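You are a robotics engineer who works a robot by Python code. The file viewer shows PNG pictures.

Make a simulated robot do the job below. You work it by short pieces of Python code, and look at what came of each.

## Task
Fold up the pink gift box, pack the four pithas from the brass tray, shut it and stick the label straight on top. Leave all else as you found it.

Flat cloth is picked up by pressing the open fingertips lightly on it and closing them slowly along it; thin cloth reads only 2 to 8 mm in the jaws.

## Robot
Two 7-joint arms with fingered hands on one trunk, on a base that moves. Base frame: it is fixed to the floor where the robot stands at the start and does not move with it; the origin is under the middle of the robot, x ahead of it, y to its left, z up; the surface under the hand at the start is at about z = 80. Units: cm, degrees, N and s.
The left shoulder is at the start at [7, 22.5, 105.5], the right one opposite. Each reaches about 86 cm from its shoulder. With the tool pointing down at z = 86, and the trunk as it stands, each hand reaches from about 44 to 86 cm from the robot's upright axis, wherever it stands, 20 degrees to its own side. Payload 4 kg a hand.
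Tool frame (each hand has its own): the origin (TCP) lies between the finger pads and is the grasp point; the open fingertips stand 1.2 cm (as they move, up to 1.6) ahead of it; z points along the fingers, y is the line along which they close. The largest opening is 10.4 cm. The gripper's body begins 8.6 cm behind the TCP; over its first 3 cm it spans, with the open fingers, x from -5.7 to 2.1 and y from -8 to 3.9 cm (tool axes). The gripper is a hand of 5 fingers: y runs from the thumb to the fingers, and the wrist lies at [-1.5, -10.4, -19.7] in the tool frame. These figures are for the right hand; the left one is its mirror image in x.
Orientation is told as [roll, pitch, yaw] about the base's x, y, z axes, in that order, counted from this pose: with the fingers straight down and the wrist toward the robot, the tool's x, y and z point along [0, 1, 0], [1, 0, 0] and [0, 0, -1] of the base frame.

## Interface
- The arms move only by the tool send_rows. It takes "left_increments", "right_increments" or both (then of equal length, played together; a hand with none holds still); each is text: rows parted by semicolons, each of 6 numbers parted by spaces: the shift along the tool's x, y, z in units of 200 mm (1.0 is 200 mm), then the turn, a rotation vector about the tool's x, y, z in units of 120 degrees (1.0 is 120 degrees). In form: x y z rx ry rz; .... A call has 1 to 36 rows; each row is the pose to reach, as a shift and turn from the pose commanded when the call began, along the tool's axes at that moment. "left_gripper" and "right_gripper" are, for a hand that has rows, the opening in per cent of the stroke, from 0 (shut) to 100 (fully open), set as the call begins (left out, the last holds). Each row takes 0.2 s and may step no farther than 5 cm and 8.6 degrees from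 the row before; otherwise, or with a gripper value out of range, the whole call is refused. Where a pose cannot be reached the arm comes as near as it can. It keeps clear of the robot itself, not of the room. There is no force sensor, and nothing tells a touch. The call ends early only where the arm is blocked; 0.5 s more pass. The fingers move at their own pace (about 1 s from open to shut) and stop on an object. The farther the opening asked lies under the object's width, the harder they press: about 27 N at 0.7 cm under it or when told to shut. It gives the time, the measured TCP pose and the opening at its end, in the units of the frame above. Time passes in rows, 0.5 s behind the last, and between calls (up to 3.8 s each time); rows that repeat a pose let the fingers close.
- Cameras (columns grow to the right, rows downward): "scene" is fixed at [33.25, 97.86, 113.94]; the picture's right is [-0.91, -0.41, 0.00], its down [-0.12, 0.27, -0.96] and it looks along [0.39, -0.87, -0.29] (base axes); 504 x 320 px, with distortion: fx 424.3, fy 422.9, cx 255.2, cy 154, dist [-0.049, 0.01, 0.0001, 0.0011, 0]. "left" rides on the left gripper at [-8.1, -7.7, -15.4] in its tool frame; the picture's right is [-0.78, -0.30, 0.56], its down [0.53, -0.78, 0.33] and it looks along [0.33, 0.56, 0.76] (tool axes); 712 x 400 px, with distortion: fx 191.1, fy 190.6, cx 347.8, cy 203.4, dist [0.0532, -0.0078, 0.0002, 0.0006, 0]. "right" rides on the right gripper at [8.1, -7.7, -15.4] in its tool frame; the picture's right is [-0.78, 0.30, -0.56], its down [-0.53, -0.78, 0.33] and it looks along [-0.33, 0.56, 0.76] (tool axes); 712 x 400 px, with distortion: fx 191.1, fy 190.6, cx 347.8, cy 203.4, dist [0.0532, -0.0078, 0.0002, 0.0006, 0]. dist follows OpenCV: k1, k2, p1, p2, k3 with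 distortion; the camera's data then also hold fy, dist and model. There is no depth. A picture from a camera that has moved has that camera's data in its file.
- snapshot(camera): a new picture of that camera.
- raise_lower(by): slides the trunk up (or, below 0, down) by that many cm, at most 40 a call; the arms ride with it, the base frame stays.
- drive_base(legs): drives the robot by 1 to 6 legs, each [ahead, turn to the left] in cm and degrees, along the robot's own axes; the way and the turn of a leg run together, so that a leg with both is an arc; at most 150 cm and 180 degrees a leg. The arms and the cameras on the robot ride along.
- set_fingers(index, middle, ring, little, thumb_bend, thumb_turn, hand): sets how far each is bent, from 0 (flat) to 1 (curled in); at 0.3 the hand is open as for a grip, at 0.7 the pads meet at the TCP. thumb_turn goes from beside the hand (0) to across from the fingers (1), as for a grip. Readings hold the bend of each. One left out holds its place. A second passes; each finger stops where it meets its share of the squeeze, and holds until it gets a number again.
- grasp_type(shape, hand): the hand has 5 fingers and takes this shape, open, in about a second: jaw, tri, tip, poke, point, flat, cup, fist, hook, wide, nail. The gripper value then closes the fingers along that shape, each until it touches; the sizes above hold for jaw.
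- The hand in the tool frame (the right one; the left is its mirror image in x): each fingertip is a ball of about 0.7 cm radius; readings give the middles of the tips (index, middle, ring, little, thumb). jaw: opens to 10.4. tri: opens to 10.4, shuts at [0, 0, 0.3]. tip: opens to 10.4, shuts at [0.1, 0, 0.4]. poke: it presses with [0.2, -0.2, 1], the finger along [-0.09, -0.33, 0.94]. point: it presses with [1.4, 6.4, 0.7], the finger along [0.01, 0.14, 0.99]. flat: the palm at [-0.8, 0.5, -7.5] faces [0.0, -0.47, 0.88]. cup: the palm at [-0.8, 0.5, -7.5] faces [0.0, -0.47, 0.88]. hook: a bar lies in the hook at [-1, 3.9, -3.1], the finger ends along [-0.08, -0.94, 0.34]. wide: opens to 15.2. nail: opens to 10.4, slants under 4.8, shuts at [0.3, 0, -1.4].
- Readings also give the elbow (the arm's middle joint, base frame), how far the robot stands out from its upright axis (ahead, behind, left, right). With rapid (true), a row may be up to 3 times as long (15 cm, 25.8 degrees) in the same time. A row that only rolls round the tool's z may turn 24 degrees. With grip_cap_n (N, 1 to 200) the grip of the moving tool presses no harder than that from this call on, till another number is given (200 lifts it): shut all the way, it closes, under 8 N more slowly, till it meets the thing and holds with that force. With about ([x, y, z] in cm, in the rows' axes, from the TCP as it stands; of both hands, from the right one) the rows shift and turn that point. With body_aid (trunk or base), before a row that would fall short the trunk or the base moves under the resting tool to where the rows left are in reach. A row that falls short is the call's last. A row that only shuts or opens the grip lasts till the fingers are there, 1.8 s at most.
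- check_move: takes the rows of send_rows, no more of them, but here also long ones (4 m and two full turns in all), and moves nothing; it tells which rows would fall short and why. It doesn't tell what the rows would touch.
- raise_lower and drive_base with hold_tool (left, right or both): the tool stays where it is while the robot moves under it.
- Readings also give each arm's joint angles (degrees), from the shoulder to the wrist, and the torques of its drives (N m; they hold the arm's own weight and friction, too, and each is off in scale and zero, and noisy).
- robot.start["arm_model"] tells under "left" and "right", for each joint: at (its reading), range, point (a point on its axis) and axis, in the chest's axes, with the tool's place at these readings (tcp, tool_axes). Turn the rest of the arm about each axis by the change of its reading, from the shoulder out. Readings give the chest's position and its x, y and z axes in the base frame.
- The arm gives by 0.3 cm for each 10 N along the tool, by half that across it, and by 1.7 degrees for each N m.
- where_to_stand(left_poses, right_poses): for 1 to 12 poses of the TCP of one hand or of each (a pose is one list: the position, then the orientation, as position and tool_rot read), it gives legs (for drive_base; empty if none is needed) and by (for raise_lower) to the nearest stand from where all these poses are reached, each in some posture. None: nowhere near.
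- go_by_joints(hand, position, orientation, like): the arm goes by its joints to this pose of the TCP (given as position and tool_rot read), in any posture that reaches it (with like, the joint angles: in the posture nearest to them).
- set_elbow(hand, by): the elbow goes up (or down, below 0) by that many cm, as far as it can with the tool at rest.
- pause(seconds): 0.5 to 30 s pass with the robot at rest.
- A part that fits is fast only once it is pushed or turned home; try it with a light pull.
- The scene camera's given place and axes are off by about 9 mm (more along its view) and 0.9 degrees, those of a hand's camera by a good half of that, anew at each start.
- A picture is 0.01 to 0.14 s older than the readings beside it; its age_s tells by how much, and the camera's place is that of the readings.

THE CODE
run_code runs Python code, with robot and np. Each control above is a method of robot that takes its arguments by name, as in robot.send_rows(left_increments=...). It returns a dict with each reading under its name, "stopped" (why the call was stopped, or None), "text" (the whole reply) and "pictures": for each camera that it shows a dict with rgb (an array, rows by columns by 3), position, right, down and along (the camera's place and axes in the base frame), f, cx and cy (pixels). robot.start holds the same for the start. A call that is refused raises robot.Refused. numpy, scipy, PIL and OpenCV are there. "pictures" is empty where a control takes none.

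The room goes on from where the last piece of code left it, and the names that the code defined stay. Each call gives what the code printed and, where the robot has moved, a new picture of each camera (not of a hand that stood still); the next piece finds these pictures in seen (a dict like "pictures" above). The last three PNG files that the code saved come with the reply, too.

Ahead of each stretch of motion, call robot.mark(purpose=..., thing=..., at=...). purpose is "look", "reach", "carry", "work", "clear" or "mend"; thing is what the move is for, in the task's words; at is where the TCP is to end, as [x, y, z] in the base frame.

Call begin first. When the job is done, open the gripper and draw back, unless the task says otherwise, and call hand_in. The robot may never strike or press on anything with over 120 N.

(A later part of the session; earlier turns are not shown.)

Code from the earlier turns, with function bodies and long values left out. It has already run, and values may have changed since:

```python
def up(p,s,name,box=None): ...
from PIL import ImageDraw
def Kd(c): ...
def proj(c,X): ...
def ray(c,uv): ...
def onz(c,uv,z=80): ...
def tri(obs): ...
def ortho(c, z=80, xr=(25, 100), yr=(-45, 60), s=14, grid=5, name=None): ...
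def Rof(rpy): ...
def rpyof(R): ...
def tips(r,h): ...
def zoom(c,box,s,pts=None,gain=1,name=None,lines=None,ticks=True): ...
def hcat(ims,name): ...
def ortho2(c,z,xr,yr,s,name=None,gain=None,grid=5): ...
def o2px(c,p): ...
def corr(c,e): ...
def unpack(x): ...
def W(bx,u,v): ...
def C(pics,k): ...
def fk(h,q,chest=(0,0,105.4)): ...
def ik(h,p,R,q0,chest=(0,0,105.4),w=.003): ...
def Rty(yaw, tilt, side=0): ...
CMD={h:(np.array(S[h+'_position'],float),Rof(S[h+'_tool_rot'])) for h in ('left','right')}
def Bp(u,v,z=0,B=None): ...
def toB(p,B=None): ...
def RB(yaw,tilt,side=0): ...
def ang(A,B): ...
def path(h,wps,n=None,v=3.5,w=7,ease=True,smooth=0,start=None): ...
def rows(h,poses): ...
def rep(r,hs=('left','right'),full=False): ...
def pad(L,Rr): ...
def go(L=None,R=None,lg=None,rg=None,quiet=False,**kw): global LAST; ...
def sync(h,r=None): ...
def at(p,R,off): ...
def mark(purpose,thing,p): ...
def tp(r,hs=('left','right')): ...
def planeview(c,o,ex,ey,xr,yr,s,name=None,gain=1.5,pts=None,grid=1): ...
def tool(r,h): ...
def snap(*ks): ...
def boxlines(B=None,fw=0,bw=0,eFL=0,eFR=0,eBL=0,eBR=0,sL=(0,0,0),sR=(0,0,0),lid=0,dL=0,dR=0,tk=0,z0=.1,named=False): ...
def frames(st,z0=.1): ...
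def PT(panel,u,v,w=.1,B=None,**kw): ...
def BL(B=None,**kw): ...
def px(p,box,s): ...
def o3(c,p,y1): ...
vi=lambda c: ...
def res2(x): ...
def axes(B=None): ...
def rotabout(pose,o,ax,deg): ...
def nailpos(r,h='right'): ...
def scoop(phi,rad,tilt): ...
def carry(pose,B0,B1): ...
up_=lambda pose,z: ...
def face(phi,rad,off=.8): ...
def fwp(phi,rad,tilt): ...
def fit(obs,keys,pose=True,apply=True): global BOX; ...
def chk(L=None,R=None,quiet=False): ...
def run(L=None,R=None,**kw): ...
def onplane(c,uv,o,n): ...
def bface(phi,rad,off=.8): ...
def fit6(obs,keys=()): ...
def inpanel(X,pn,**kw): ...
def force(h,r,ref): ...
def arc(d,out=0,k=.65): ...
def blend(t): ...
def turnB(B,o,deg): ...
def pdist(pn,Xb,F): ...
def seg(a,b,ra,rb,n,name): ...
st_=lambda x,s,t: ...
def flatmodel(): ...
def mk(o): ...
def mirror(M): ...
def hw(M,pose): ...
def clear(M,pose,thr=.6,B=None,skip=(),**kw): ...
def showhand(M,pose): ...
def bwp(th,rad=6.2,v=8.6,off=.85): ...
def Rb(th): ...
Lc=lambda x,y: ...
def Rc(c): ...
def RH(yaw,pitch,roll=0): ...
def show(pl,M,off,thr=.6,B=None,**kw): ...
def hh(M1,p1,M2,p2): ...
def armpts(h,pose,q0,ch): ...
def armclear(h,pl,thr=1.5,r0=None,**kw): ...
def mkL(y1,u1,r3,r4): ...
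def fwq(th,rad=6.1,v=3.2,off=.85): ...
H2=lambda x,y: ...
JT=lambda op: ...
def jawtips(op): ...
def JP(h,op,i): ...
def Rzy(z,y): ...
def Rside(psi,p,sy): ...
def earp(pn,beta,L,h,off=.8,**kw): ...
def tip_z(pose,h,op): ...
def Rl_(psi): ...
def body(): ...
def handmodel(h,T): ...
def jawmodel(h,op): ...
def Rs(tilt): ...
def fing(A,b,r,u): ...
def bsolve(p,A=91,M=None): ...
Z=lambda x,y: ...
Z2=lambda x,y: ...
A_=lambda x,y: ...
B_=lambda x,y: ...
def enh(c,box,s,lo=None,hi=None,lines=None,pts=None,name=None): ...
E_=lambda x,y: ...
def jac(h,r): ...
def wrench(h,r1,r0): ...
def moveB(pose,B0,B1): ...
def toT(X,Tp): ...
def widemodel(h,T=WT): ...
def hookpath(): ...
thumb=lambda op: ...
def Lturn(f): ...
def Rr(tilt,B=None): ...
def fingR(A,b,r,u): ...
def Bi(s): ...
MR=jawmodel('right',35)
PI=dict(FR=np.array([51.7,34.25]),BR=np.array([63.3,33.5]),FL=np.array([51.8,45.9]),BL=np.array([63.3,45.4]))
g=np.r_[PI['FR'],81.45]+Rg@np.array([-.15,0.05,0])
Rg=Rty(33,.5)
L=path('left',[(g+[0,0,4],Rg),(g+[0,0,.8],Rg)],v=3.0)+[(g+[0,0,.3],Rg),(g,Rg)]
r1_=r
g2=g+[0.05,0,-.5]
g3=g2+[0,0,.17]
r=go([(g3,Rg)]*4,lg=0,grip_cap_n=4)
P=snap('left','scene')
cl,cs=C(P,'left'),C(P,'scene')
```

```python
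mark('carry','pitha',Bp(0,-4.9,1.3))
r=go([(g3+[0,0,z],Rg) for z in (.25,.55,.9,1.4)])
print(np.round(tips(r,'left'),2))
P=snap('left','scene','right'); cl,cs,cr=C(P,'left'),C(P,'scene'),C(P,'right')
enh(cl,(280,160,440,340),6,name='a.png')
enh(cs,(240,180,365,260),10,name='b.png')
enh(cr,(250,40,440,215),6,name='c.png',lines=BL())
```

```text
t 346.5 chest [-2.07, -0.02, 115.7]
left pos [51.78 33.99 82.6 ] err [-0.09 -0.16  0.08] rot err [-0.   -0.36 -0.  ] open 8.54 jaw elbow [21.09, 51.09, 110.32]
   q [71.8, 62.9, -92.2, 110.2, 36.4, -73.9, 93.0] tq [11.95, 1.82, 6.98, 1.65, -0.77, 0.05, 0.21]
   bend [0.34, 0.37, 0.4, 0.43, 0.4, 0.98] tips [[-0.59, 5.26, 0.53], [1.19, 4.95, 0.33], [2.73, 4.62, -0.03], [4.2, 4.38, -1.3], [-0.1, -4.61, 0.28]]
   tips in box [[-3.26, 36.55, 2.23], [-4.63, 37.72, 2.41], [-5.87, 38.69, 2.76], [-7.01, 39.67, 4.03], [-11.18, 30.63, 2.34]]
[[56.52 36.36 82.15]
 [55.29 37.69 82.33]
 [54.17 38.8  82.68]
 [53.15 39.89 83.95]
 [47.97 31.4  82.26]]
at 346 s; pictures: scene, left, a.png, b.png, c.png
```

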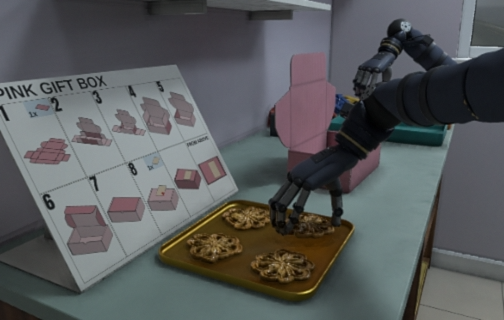

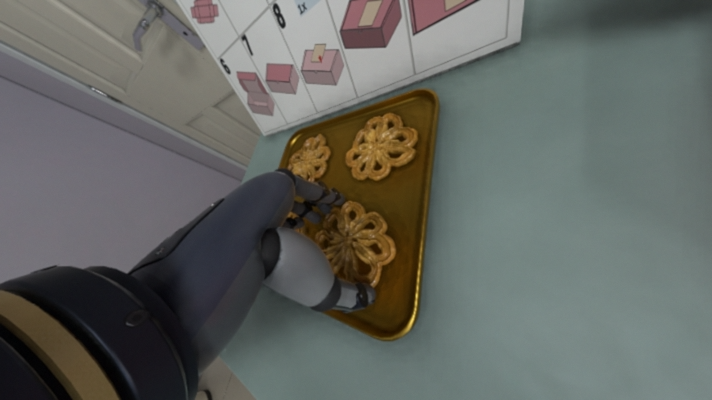

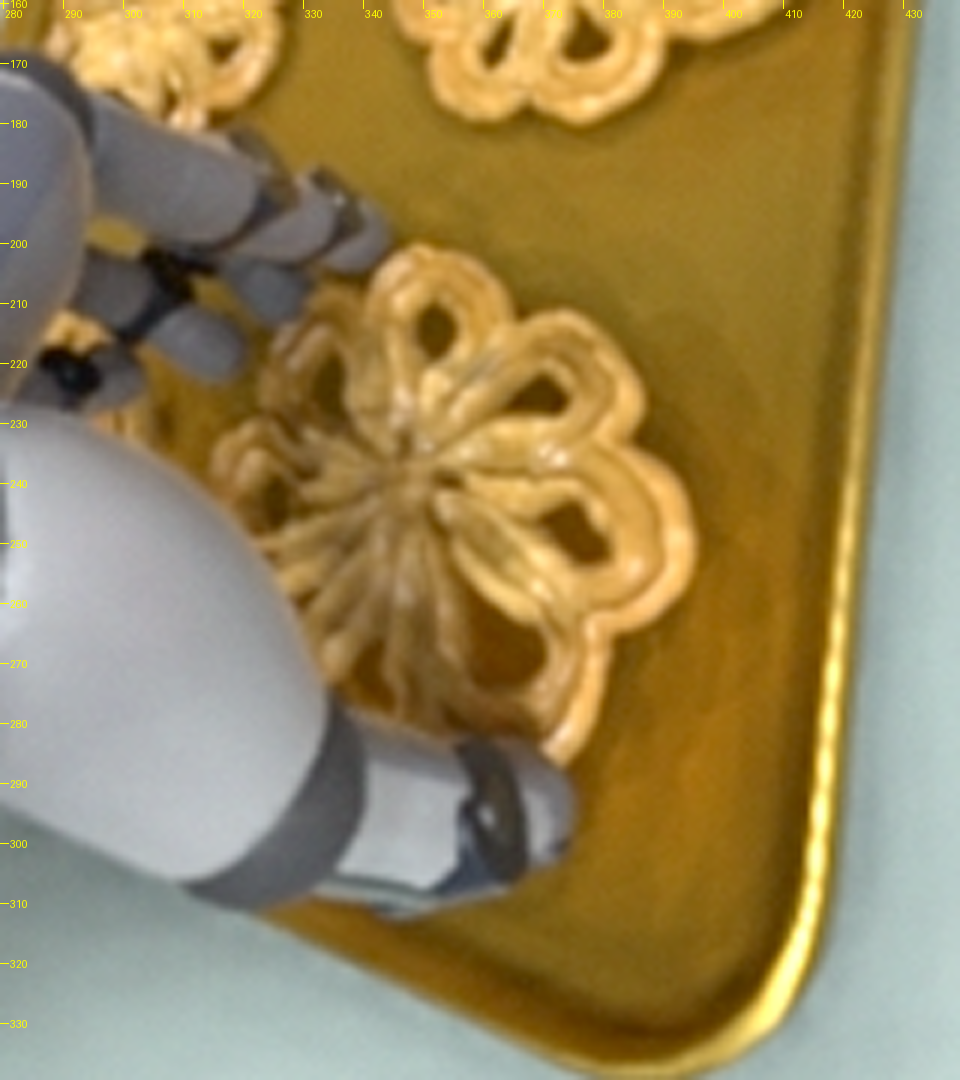

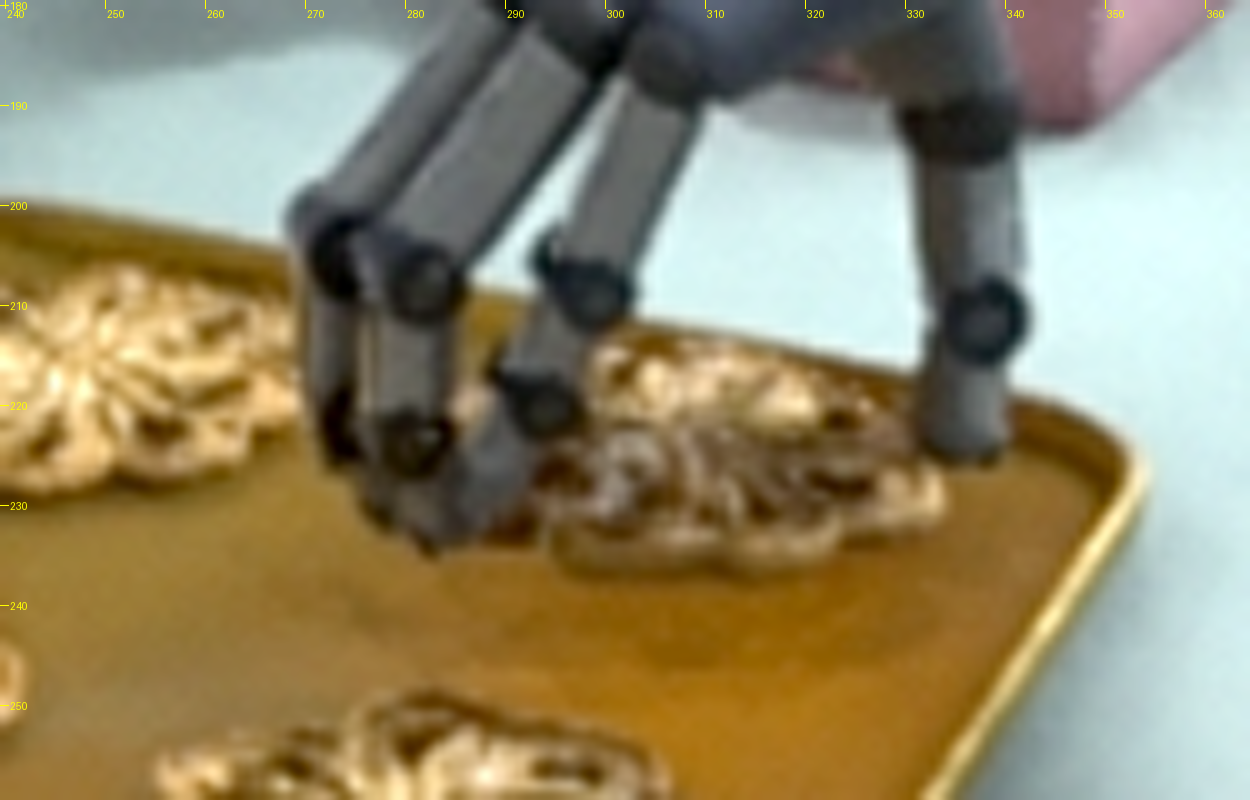

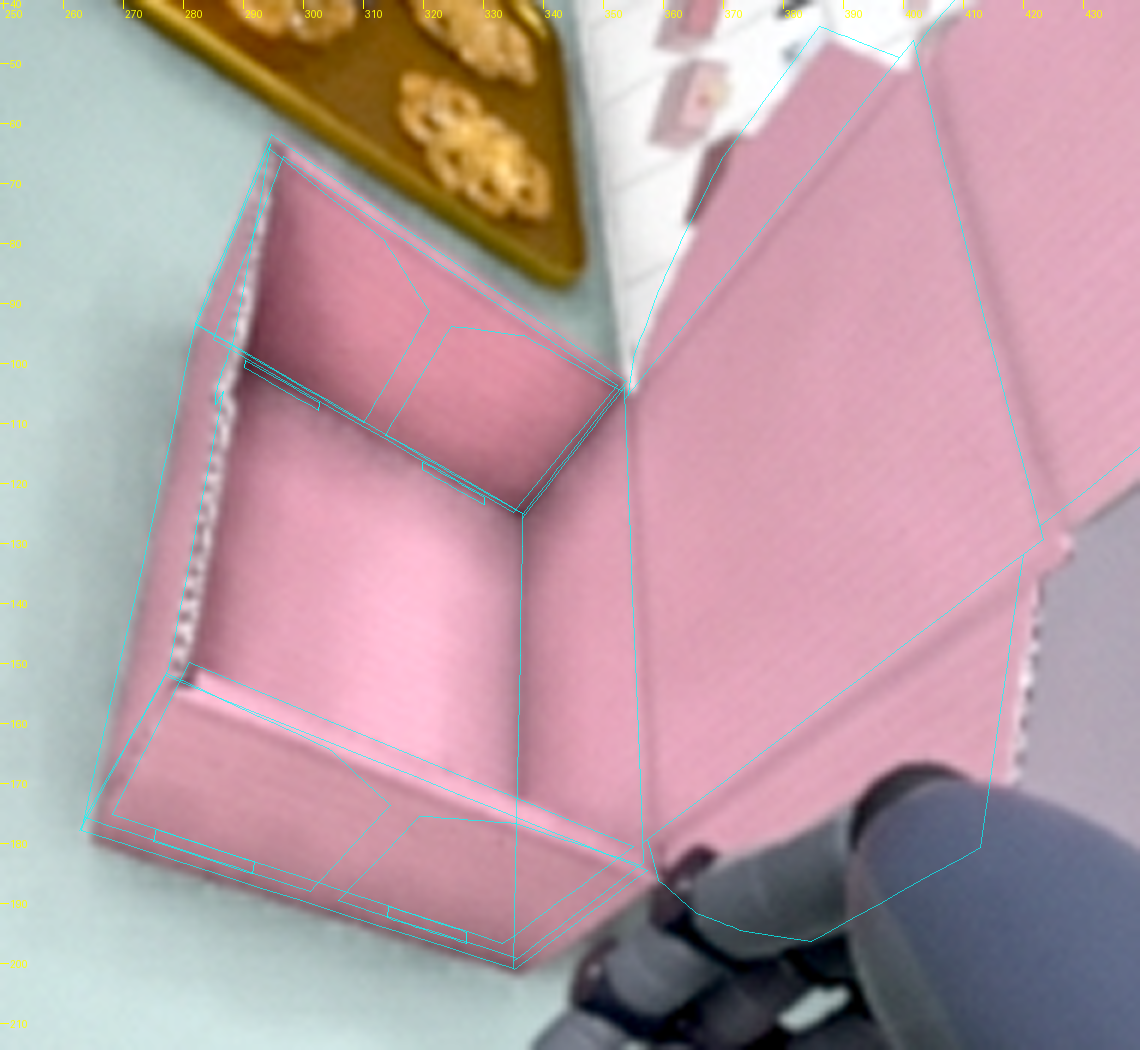

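```python
Rp=RB(0,.5)
hv=Bp(-.5,-5.3,10.6)
L=path('left',[(g3+[0,-1,7.5],Rty(30,.5)),(Bp(-2.5,18,12),Rty(12,.5)),(Bp(-1,0,11.8),Rp),(hv,Rp)],v=3.8,smooth=.8)
ML=jawmodel('left',85)
for a in L: print(np.round(toB(a[0]),1),clear(ML,a,1.2),hh(ML,a,MR,CMD['right'])[0])
r=run(L)
P=snap(); cl,cr,cs=C(P,'left'),C(P,'right'),C(P,'scene')
zoom(cl,(150,30,600,400),3,name='a.png',lines=BL())
zoom(cr,(200,0,480,230),5,name='b.png',lines=BL())
```

```text
[-7.6 33.5  4.4] {} 39.5
[-7.4 32.5  7.6] {} 39.0
[-6.6 30.1  9.3] {} 37.1
[-5.5 26.8 10. ] {} 34.2
[-4.3 23.4 10.8] {} 31.5
[-3.2 20.1 11.5] {} 28.8
[-2.5 16.6 11.9] {} 26.1
[-2.1 13.  11.9] {} 23.2
[-1.8  9.4 11.9] {} 20.5
[-1.5  5.8 11.9] {} 17.9
[-1.2  2.2 11.8] {} 15.4
[-0.9 -1.4 11.4] {} 12.8
[-0.6 -4.1 10.9] {} 10.4
[-0.5 -5.3 10.6] {'idx-lid+': 1.2, 'ring-lid+': 1.2, 'mid-lid+': 1.2, 'ring2-lid+': 1.1, 'idx2-lid+': 1.1, 'mid2-lid+': 1.1} 9.3
t 349.9 chest [-2.14, -0.02, 115.8]
left pos [54.24 -5.68 90.65] err [-0.22 -0.16  0.13] rot err [-0.14 -0.39  0.19] open 8.4 jaw elbow [37.49, 26.94, 111.5]
   q [82.7, 12.1, -90.9, 93.5, 45.7, -79.2, 79.5] tq [17.73, -0.86, 7.72, 1.56, -0.74, 0.13, 0.26]
   bend [0.34, 0.37, 0.4, 0.42, 0.41, 0.99] tips [[-0.59, 5.26, 0.53], [1.19, 4.99, 0.36], [2.73, 4.62, -0.03], [4.15, 4.48, -1.28], [-0.05, -4.62, 0.29]]
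   tips in box [[4.57, -6.05, 10.28], [4.29, -4.27, 10.45], [3.91, -2.73, 10.83], [3.75, -1.31, 12.07], [-5.31, -5.54, 10.37]]
at 350 s; pictures: scene, left, a.png, b.png
```

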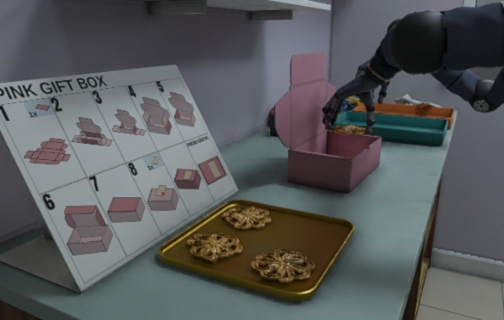

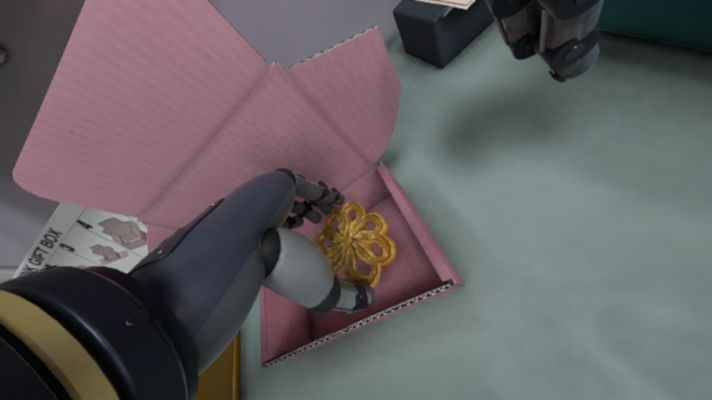

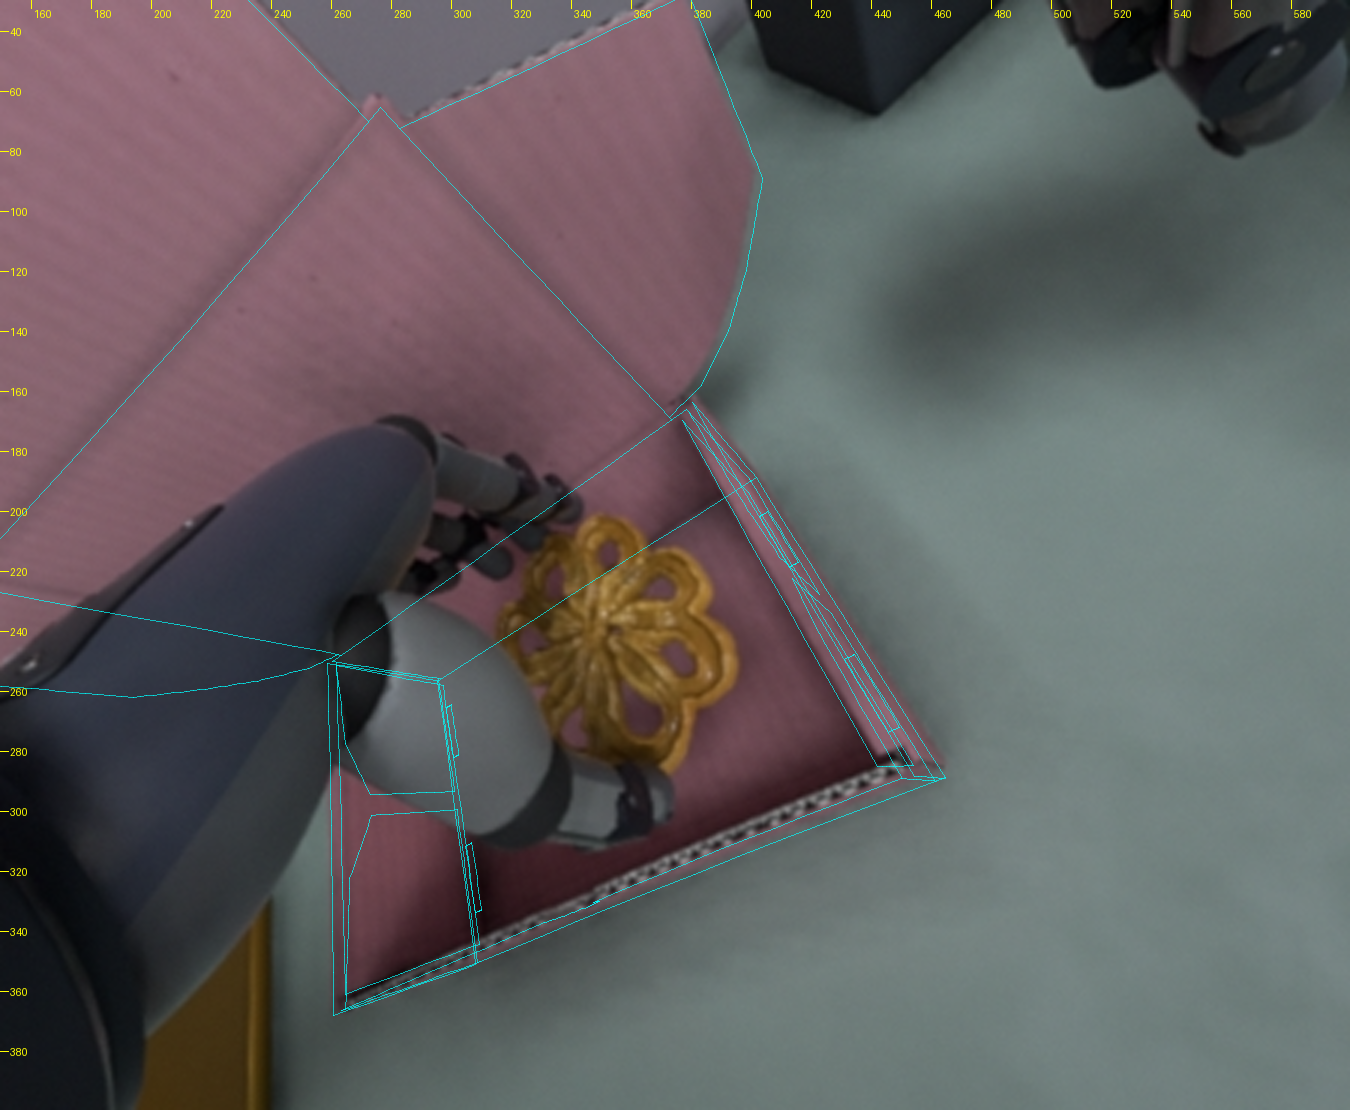

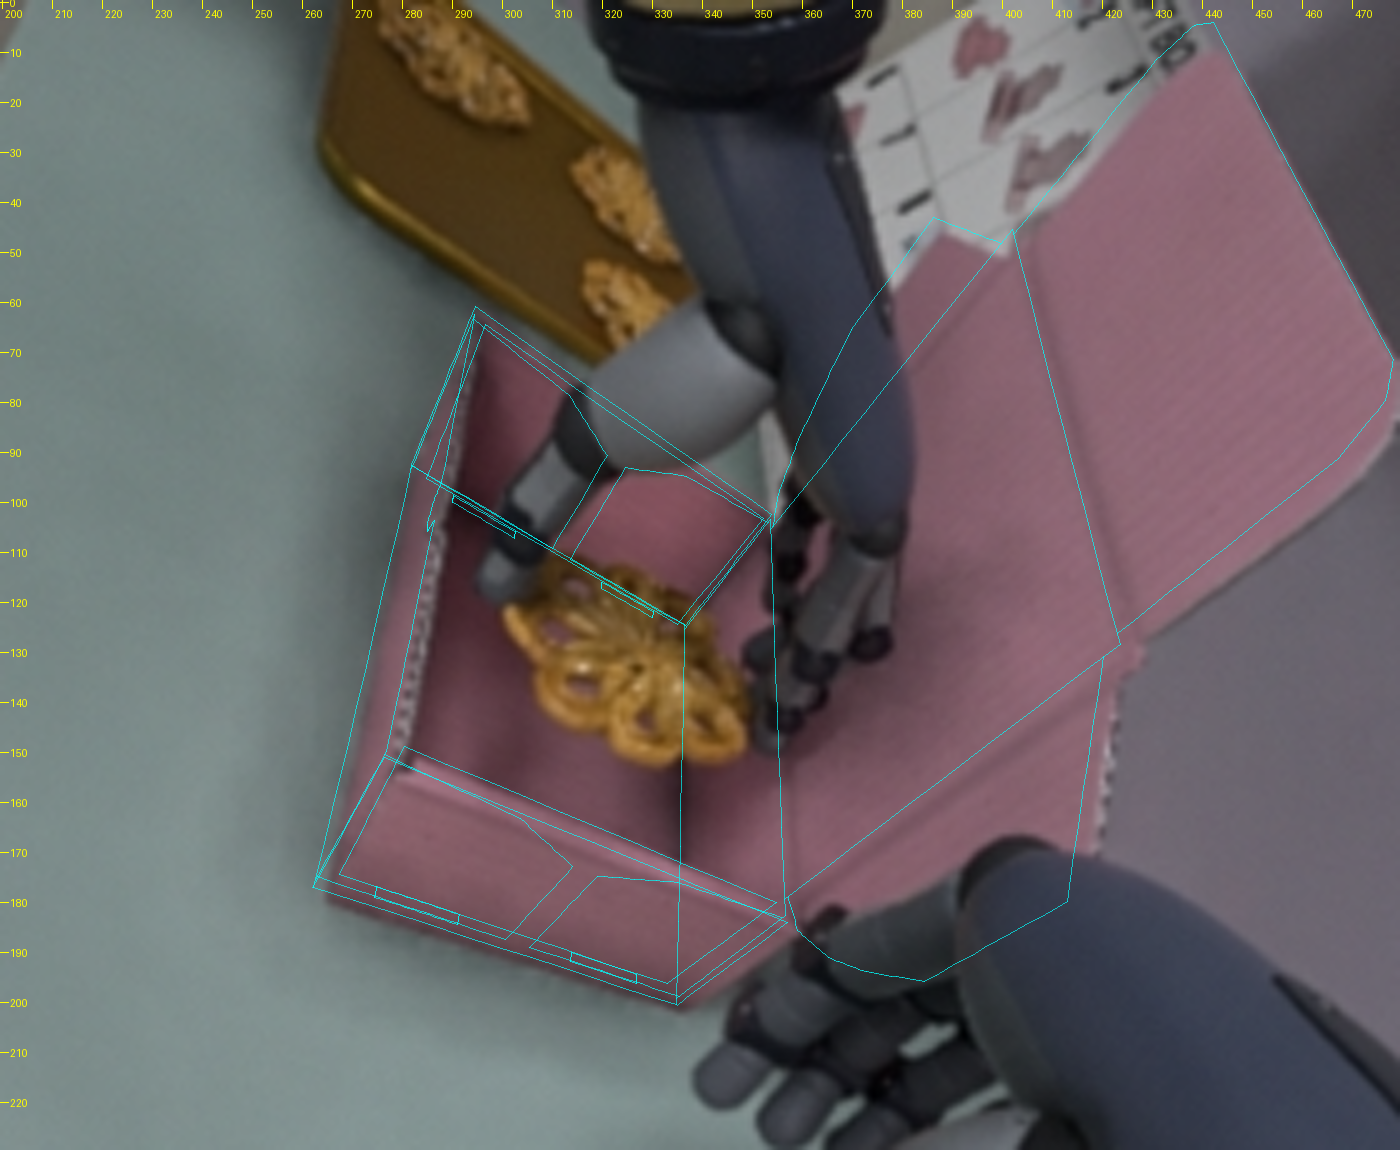

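```python
hcat([enh(cl,(360,140,480,310),6),enh(cl,(245,270,345,385),8)],'a.png')
obs=[(cl,'owR',(-7.25,-19.17,0),(463.7,285)),(cl,'owR',(7.25,-19.17,0),(380.5,161.5)),(cl,'owL',(-7.25,19.17,0),(261,366.5)),(cl,'lid',(28.8,-10.55),(274,61.5)),
(cl,'fw',((-14.72,-9),(-14.72,-3)),(400,308.5)),(cl,'fw',((-14.72,9),(-14.72,3)),(300,349)),
(cr,'owR',(-7.25,-11.6,0),(264.3,179.3)),(cr,'owR',(7.25,-11.6,0),(335.5,201.8)),(cr,'lid',(28.8,-10.55),(427.5,130))]
fit(obs,['lid'])
zoom(cl,(150,30,600,400),3,name='b.png',lines=BL())
print(np.round(toB(tips(r,'left')),2))
```

```text
box [55.64 -0.43 79.92 -6.24] {'lid': -2.8} res [7.8, 0.8, 0.9, 2.2, 1.0, 0.6, 1.5, 0.4, 1.4]
[[ 4.44 -5.97 10.28]
 [ 4.18 -4.19 10.45]
 [ 3.8  -2.65 10.83]
 [ 3.65 -1.23 12.07]
 [-5.44 -5.41 10.37]]
at 350 s; pictures: a.png, b.png
```

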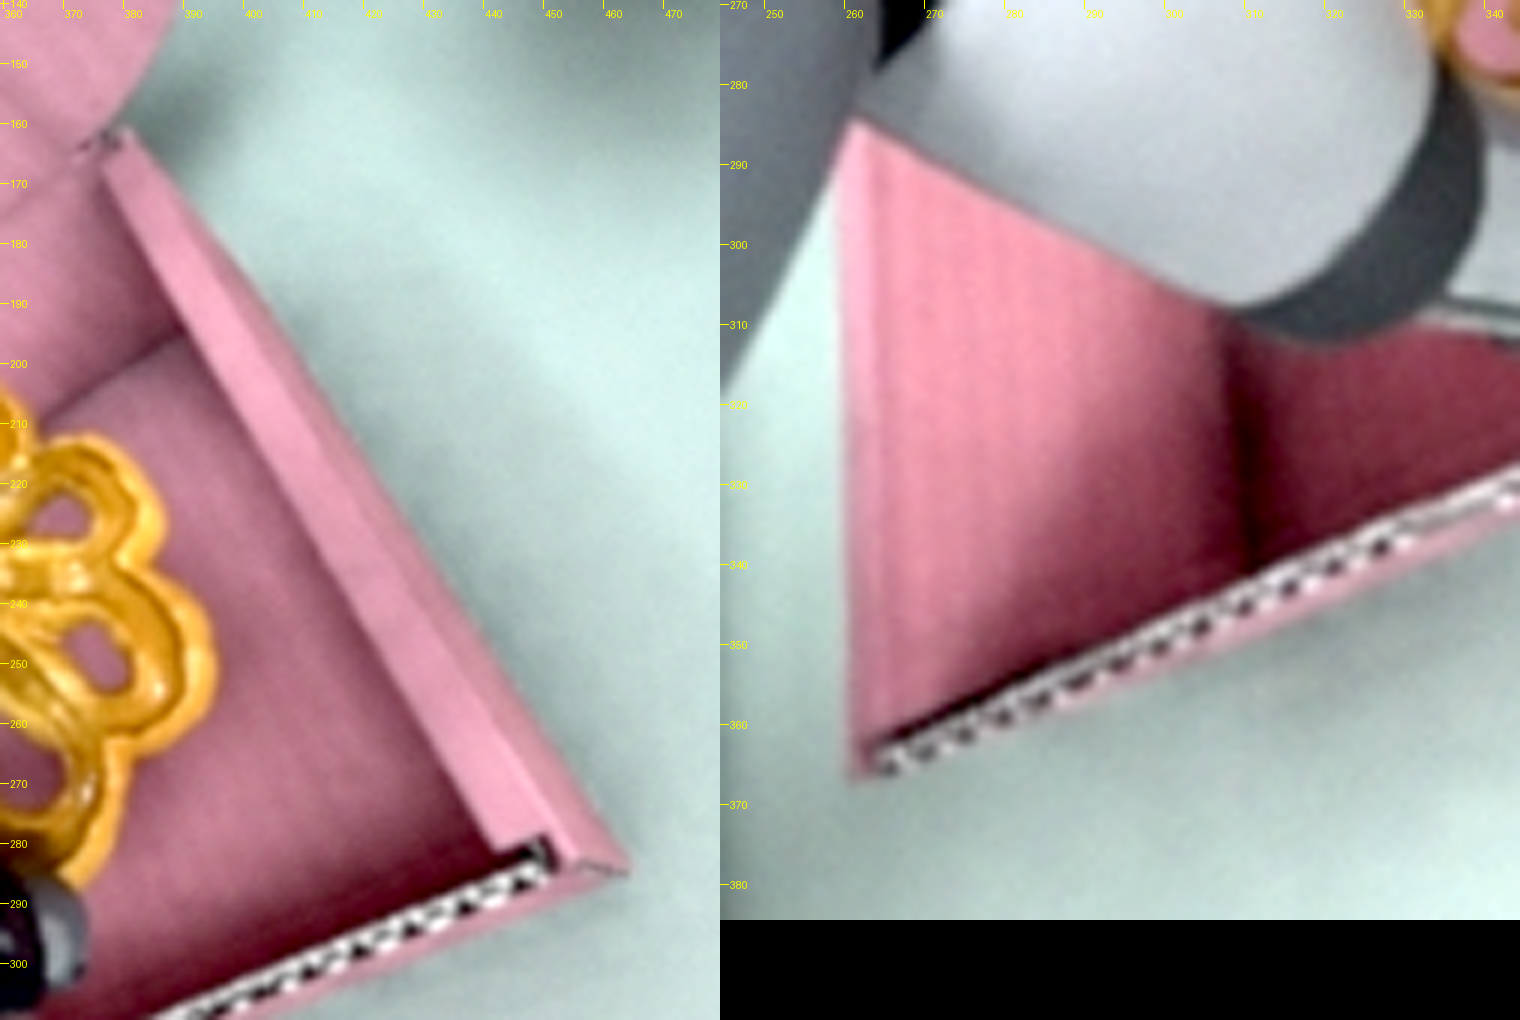

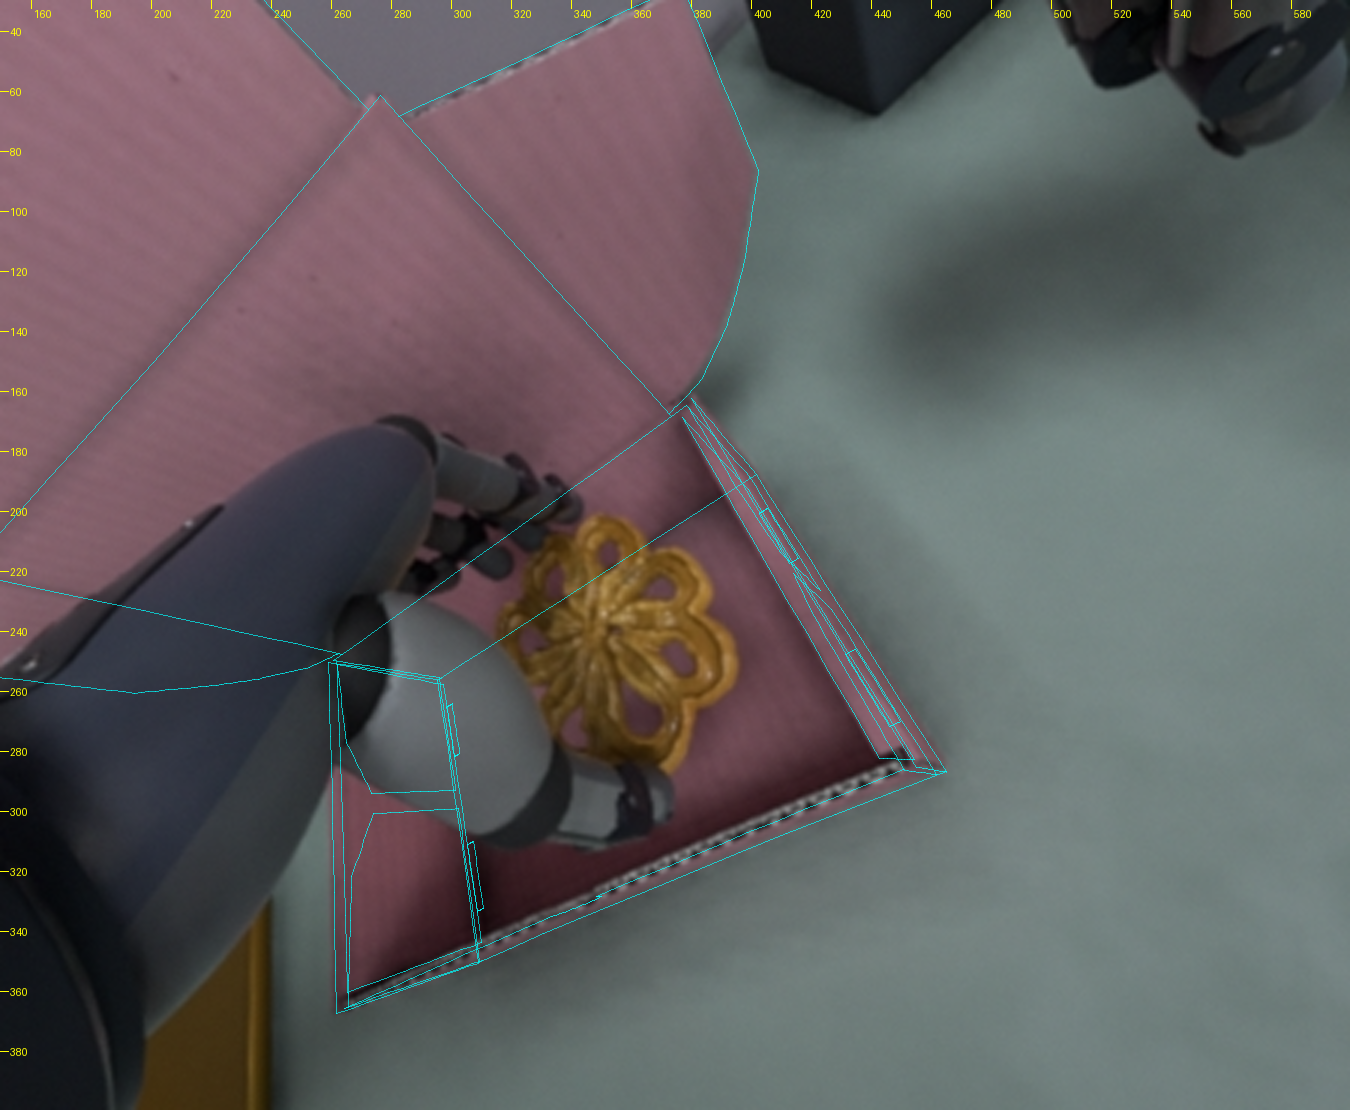

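```python
Rp=RB(0,.3)
def down(h,tgt,R,pre=None,v=3.0):
    return path(h,(pre or [])+[(tgt+[0,0,1.0],R)],v=v,smooth=.5)+[(tgt+[0,0,.35],R),(tgt,R)]
tg=Bp(-.35,-5.2,0)+[.17,.1,0]; tg[2]=81.24
L=down('left',tg,Rp,[(tg+[0,0,7.5],Rp)],v=2.6)
r2_=r
r=run(L)
print(np.round(wrench('left',r,r2_),1))
P=snap('left'); cl=C(P,'left')
zoom(cl,(200,100,560,400),4,name='a.png',lines=BL())
```

```text
t 351.6 chest [-1.97, -0.04, 115.73]
left pos [54.79 -5.63 81.41] err [-0.11 -0.16  0.17] rot err [ 0.09 -0.11  0.05] open 8.42 jaw elbow [36.65, 26.45, 106.5]
   q [74.6, 10.5, -96.3, 87.1, 37.5, -71.8, 81.7] tq [17.27, -2.18, 7.28, 2.13, -0.65, 0.09, 0.2]
   bend [0.34, 0.37, 0.4, 0.42, 0.41, 0.98] tips [[-0.59, 5.26, 0.53], [1.19, 4.99, 0.36], [2.73, 4.62, -0.03], [4.19, 4.58, -1.44], [-0.13, -4.73, 0.34]]
   tips in box [[4.98, -5.84, 1.0], [4.71, -4.06, 1.17], [4.34, -2.52, 1.56], [4.28, -1.07, 2.97], [-5.01, -5.39, 1.12]]
[-1.3 -2.4 -0.6  0.6 -0.2  0.2]
at 352 s; pictures: scene, left, a.png
```

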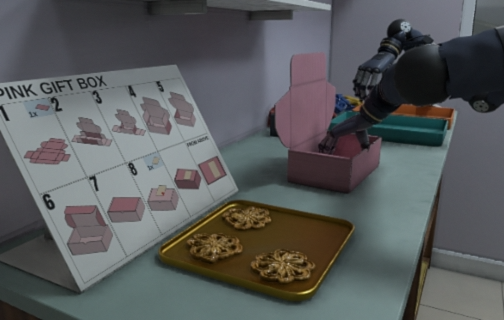

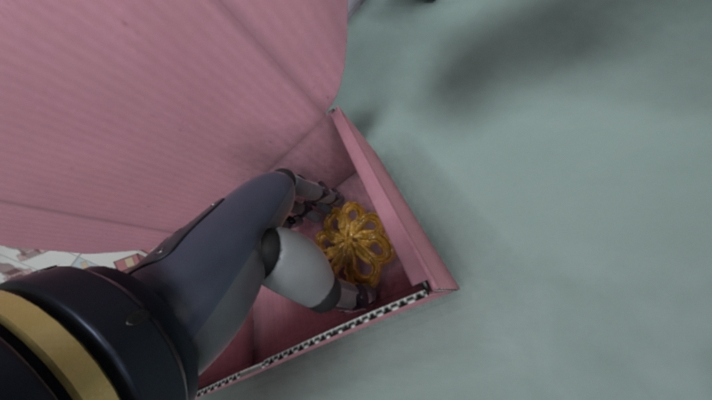

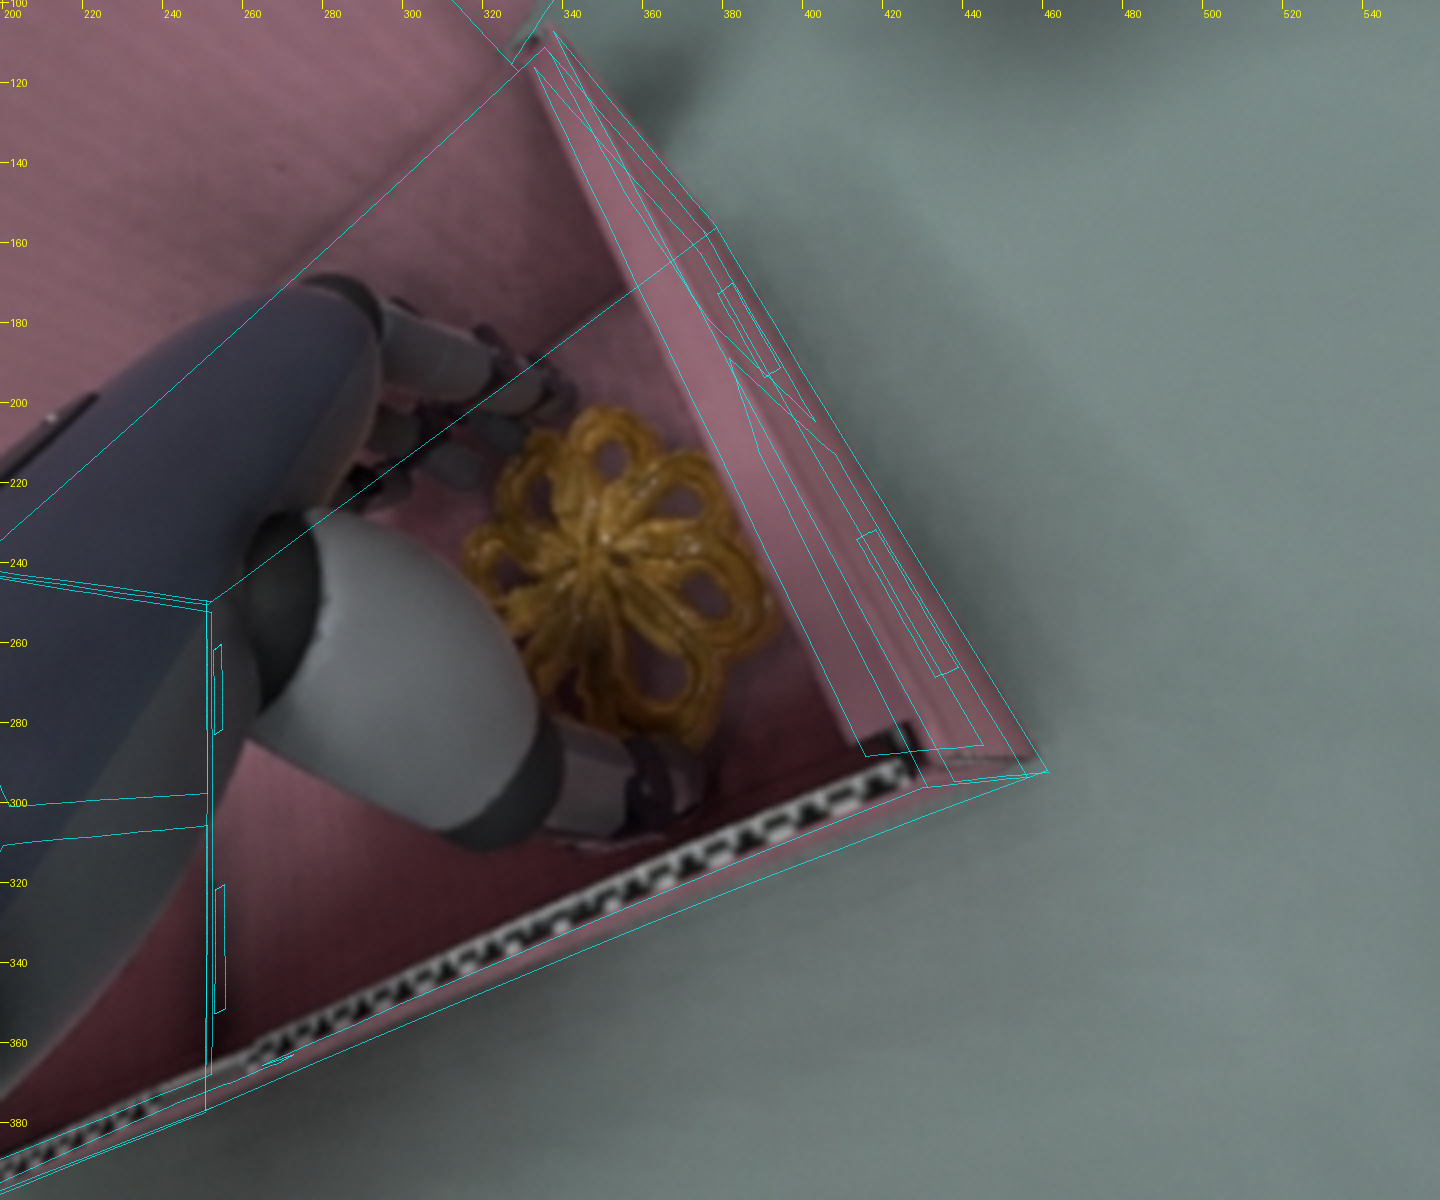

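```python
def release_and_go(nxt,yaw,op=92,zh=88.5):
    p,R=CMD['left'];Rn=Rty(yaw,.3);top=p.copy();top[2]=90.6
    hv=np.r_[nxt,zh]
    mid=Bp(-2.5,17.5,12)
    L=[(p+[0,0,.1],R),(p+[0,0,.15],R),(p+[0,0,.9],R)]
    L+=path('left',[(top,R),(mid,Rty(yaw*.3,.3)),(hv+[-1.5,-2,2.5],Rty(yaw*.9,.3)),(hv,Rn)],v=3.8,smooth=.5,start=L[-1])
    M=jawmodel('left',op)
    for a in L: print(np.round(a[0],1),clear(M,a,.5))
    return L
L=release_and_go(PI['BR'],42)
print(clear(jawmodel('left',100),(np.r_[PI['BR'],81.3],Rty(42,.3)),4)); print(chk(L))
```

```text
[54.9 -5.5 81.3] {'idx-base+': 0.3, 'th-base+': 0.3, 'mid-base+': 0.2, 'idx-table': 0.4, 'th-table': 0.5, 'mid-table': 0.3}
[54.9 -5.5 81.4] {'idx-base+': 0.3, 'th-base+': 0.4, 'mid-base+': 0.2, 'idx-table': 0.5, 'mid-table': 0.4}
[54.9 -5.5 82.1] {}
[54.9 -5.5 84. ] {}
[54.9 -5.5 87.7] {}
[54.9 -4.4 90.5] {}
[54.9 -0.9 90.9] {}
[55.   2.8 91.1] {}
[55.   6.5 91.3] {}
[55.  10.2 91.5] {}
[55.  13.9 91.7] {}
[55.4 17.6 91.9] {}
[56.8 20.9 91.7] {}
[58.4 24.3 91.5] {}
[60.  27.6 91.2] {}
[61.6 30.9 90.8] {}
[62.7 32.8 89.4] {}
[63.3 33.5 88.5] {}
{'cam-dL+': 3.5, 'idx-table': 0.4, 'ring-table': 0.7, 'mid-table': 0.3, 'lit-table': 2.6, 'th-table': 0.4}
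18 rows: every row is in reach
True
at 352 s; pictures: scene
```

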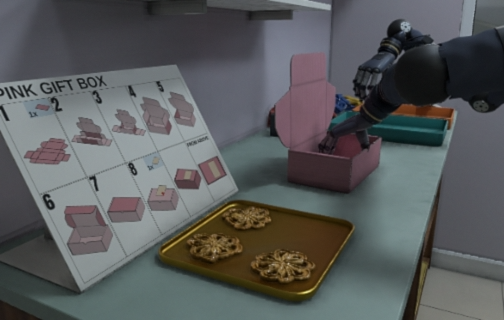

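```python
mark('reach','pitha',np.r_[PI['BR'],81.2])
r=go(L,lg=92)
P=snap(); cl,cr,cs=C(P,'left'),C(P,'right'),C(P,'scene')
def showgrasp(c,cen,yaw,z=80.9,name='a.png',op=100):
    xr=(cen[0]-10,cen[0]+10);yr=(cen[1]-10,cen[1]+10);s=45
    I=ortho2(c,z,xr,yr,s);D=ImageDraw.Draw(I,'RGBA');R=Rty(yaw,0)
    for i in (0,1,2,4):
        q=np.r_[cen,0]+R@(np.array(JP('left',op,i))+[-.15,0,0]);x,y=(yr[1]-q[1])*s,(xr[1]-q[0])*s;D.ellipse([x-.7*s,y-.7*s,x+.7*s,y+.7*s],outline=(0,255,255))
    x=y=10*s;D.ellipse([x-4.5*s,y-4.5*s,x+4.5*s,y+4.5*s],outline=(0,255,0))
    I.save(name)
showgrasp(cl,PI['BR'],42)
zoom(cr,(240,40,400,215),6,name='b.png',lines=BL())
```

```text
t 355.6 chest [-1.97, -0.01, 115.72]
left pos [63.03 33.33 88.61] err [-0.27 -0.17  0.11] rot err [-0.07  0.07 -0.1 ] open 9.65 jaw elbow [28.8, 45.01, 111.85]
   q [80.6, 46.5, -88.4, 84.7, 46.7, -79.4, 85.9] tq [16.62, 0.97, 7.11, 0.74, -0.82, 0.16, 0.18]
   bend [0.35, 0.33, 0.33, 0.34, 0.33, 0.97] tips [[-0.5, 4.98, 0.53], [1.16, 5.57, 0.33], [2.82, 5.51, 0.02], [4.26, 5.25, -1.67], [-0.02, -5.57, 0.35]]
   tips in box [[7.37, 37.74, 8.18], [6.52, 39.29, 8.38], [5.25, 40.35, 8.69], [4.0, 41.12, 10.38], [-0.03, 30.21, 8.32]]
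at 356 s; pictures: scene, left, a.png, b.png
```

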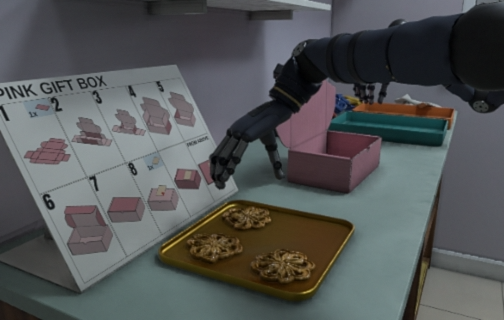

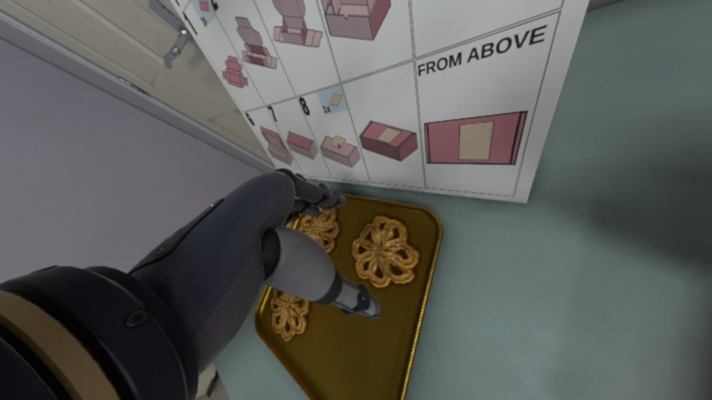

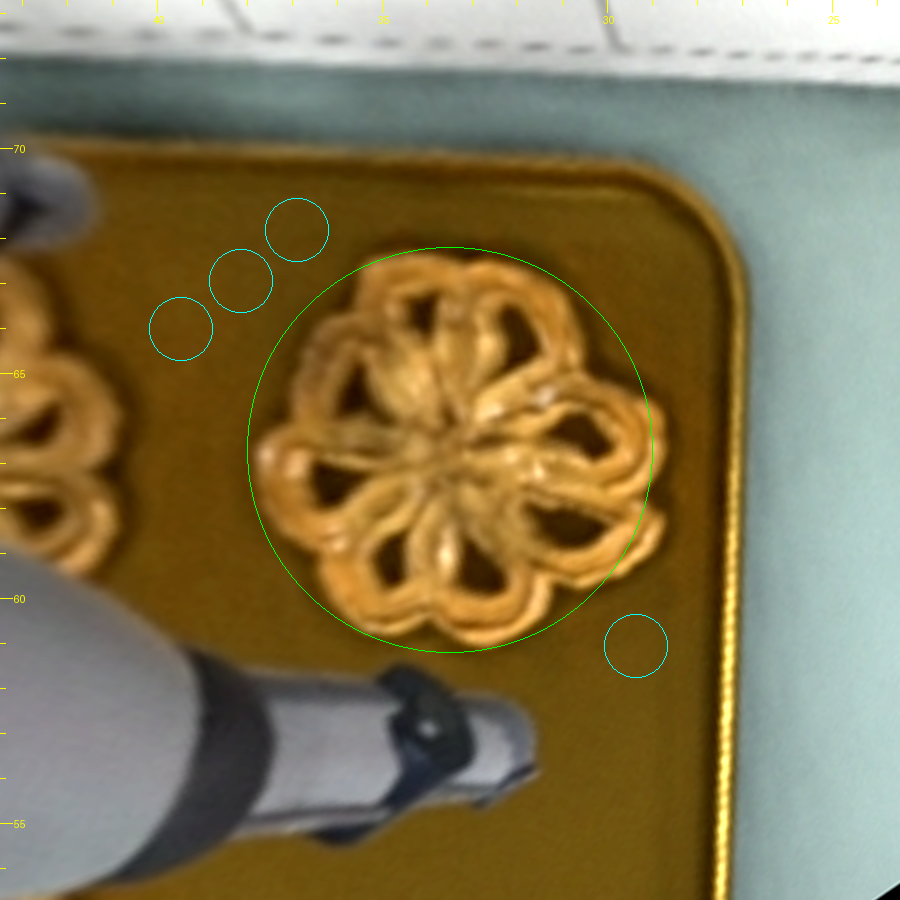

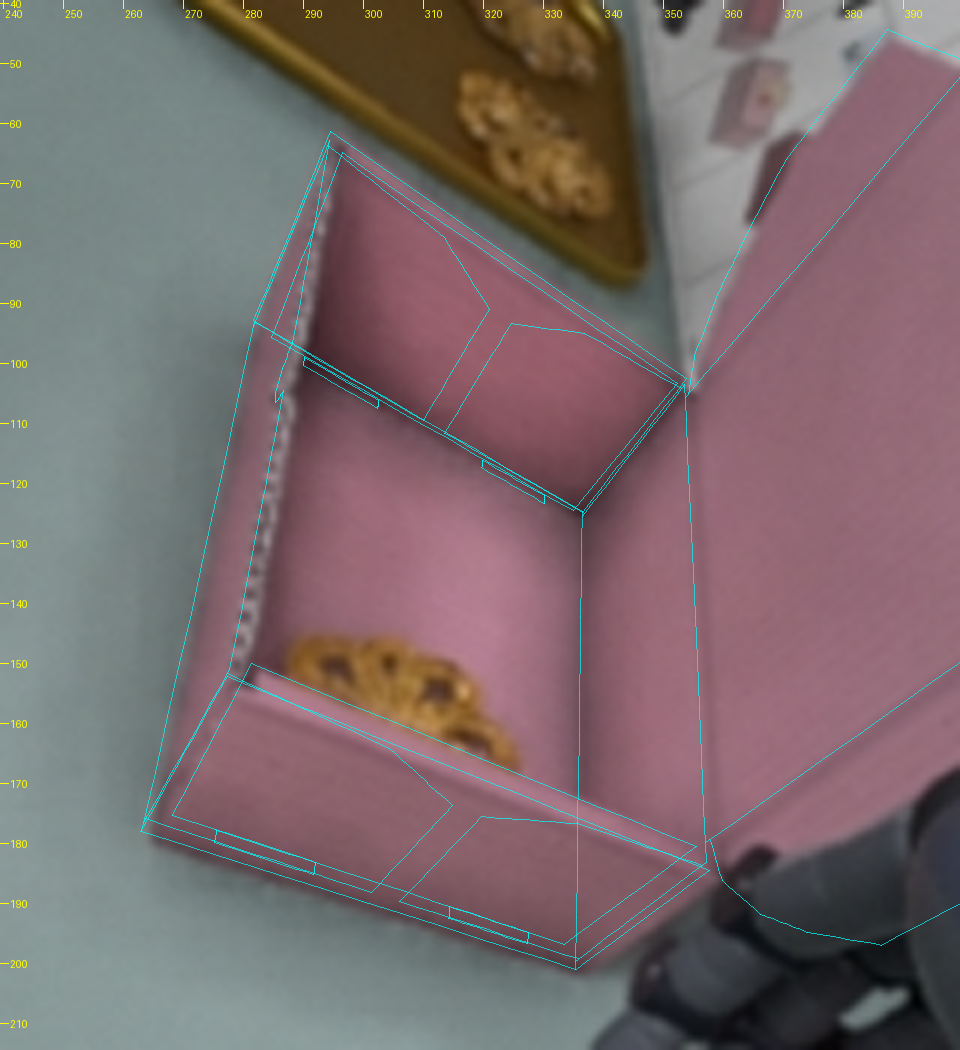

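```python
Rg=Rty(42,.3)
g=np.r_[63.15,33.25,81.25]+Rg@np.array([-.15,0,0])+[.2,.12,0]
L=down('left',g,Rg,v=2.6)
r1_=r
r=run(L,lg=100,grip_cap_n=200)
print(np.round(tips(r,'left'),2), np.round(wrench('left',r,r1_),1))
P=snap('left'); cl=C(P,'left')
enh(cl,(280,160,440,340),6,name='a.png')
```

```text
t 357.1 chest [-2.04, 0.03, 115.64]
left pos [63.26 33.19 81.44] err [-0.19 -0.07  0.19] rot err [-0.01 -0.14 -0.1 ] open 10.09 jaw elbow [29.12, 43.85, 108.83]
   q [74.1, 43.7, -90.9, 79.6, 41.9, -72.5, 89.9] tq [16.38, 1.72, 6.17, 1.44, -0.74, -0.01, 0.23]
   bend [0.3, 0.3, 0.3, 0.3, 0.31, 0.97] tips [[-0.58, 5.78, 0.29], [1.18, 5.89, 0.44], [2.81, 5.89, 0.01], [4.32, 5.73, -1.9], [-0.13, -5.92, 0.23]]
   tips in box [[8.21, 38.17, 1.27], [6.97, 39.43, 1.12], [5.75, 40.52, 1.55], [4.51, 41.4, 3.45], [0.06, 29.76, 1.25]]
[[67.95 36.62 81.19]
 [66.86 38.   81.04]
 [65.77 39.22 81.47]
 [64.63 40.23 83.37]
 [58.94 29.14 81.17]] [-6.1  0.5  1.1  0.1 -0.9 -0.3]
at 357 s; pictures: scene, left, a.png
```

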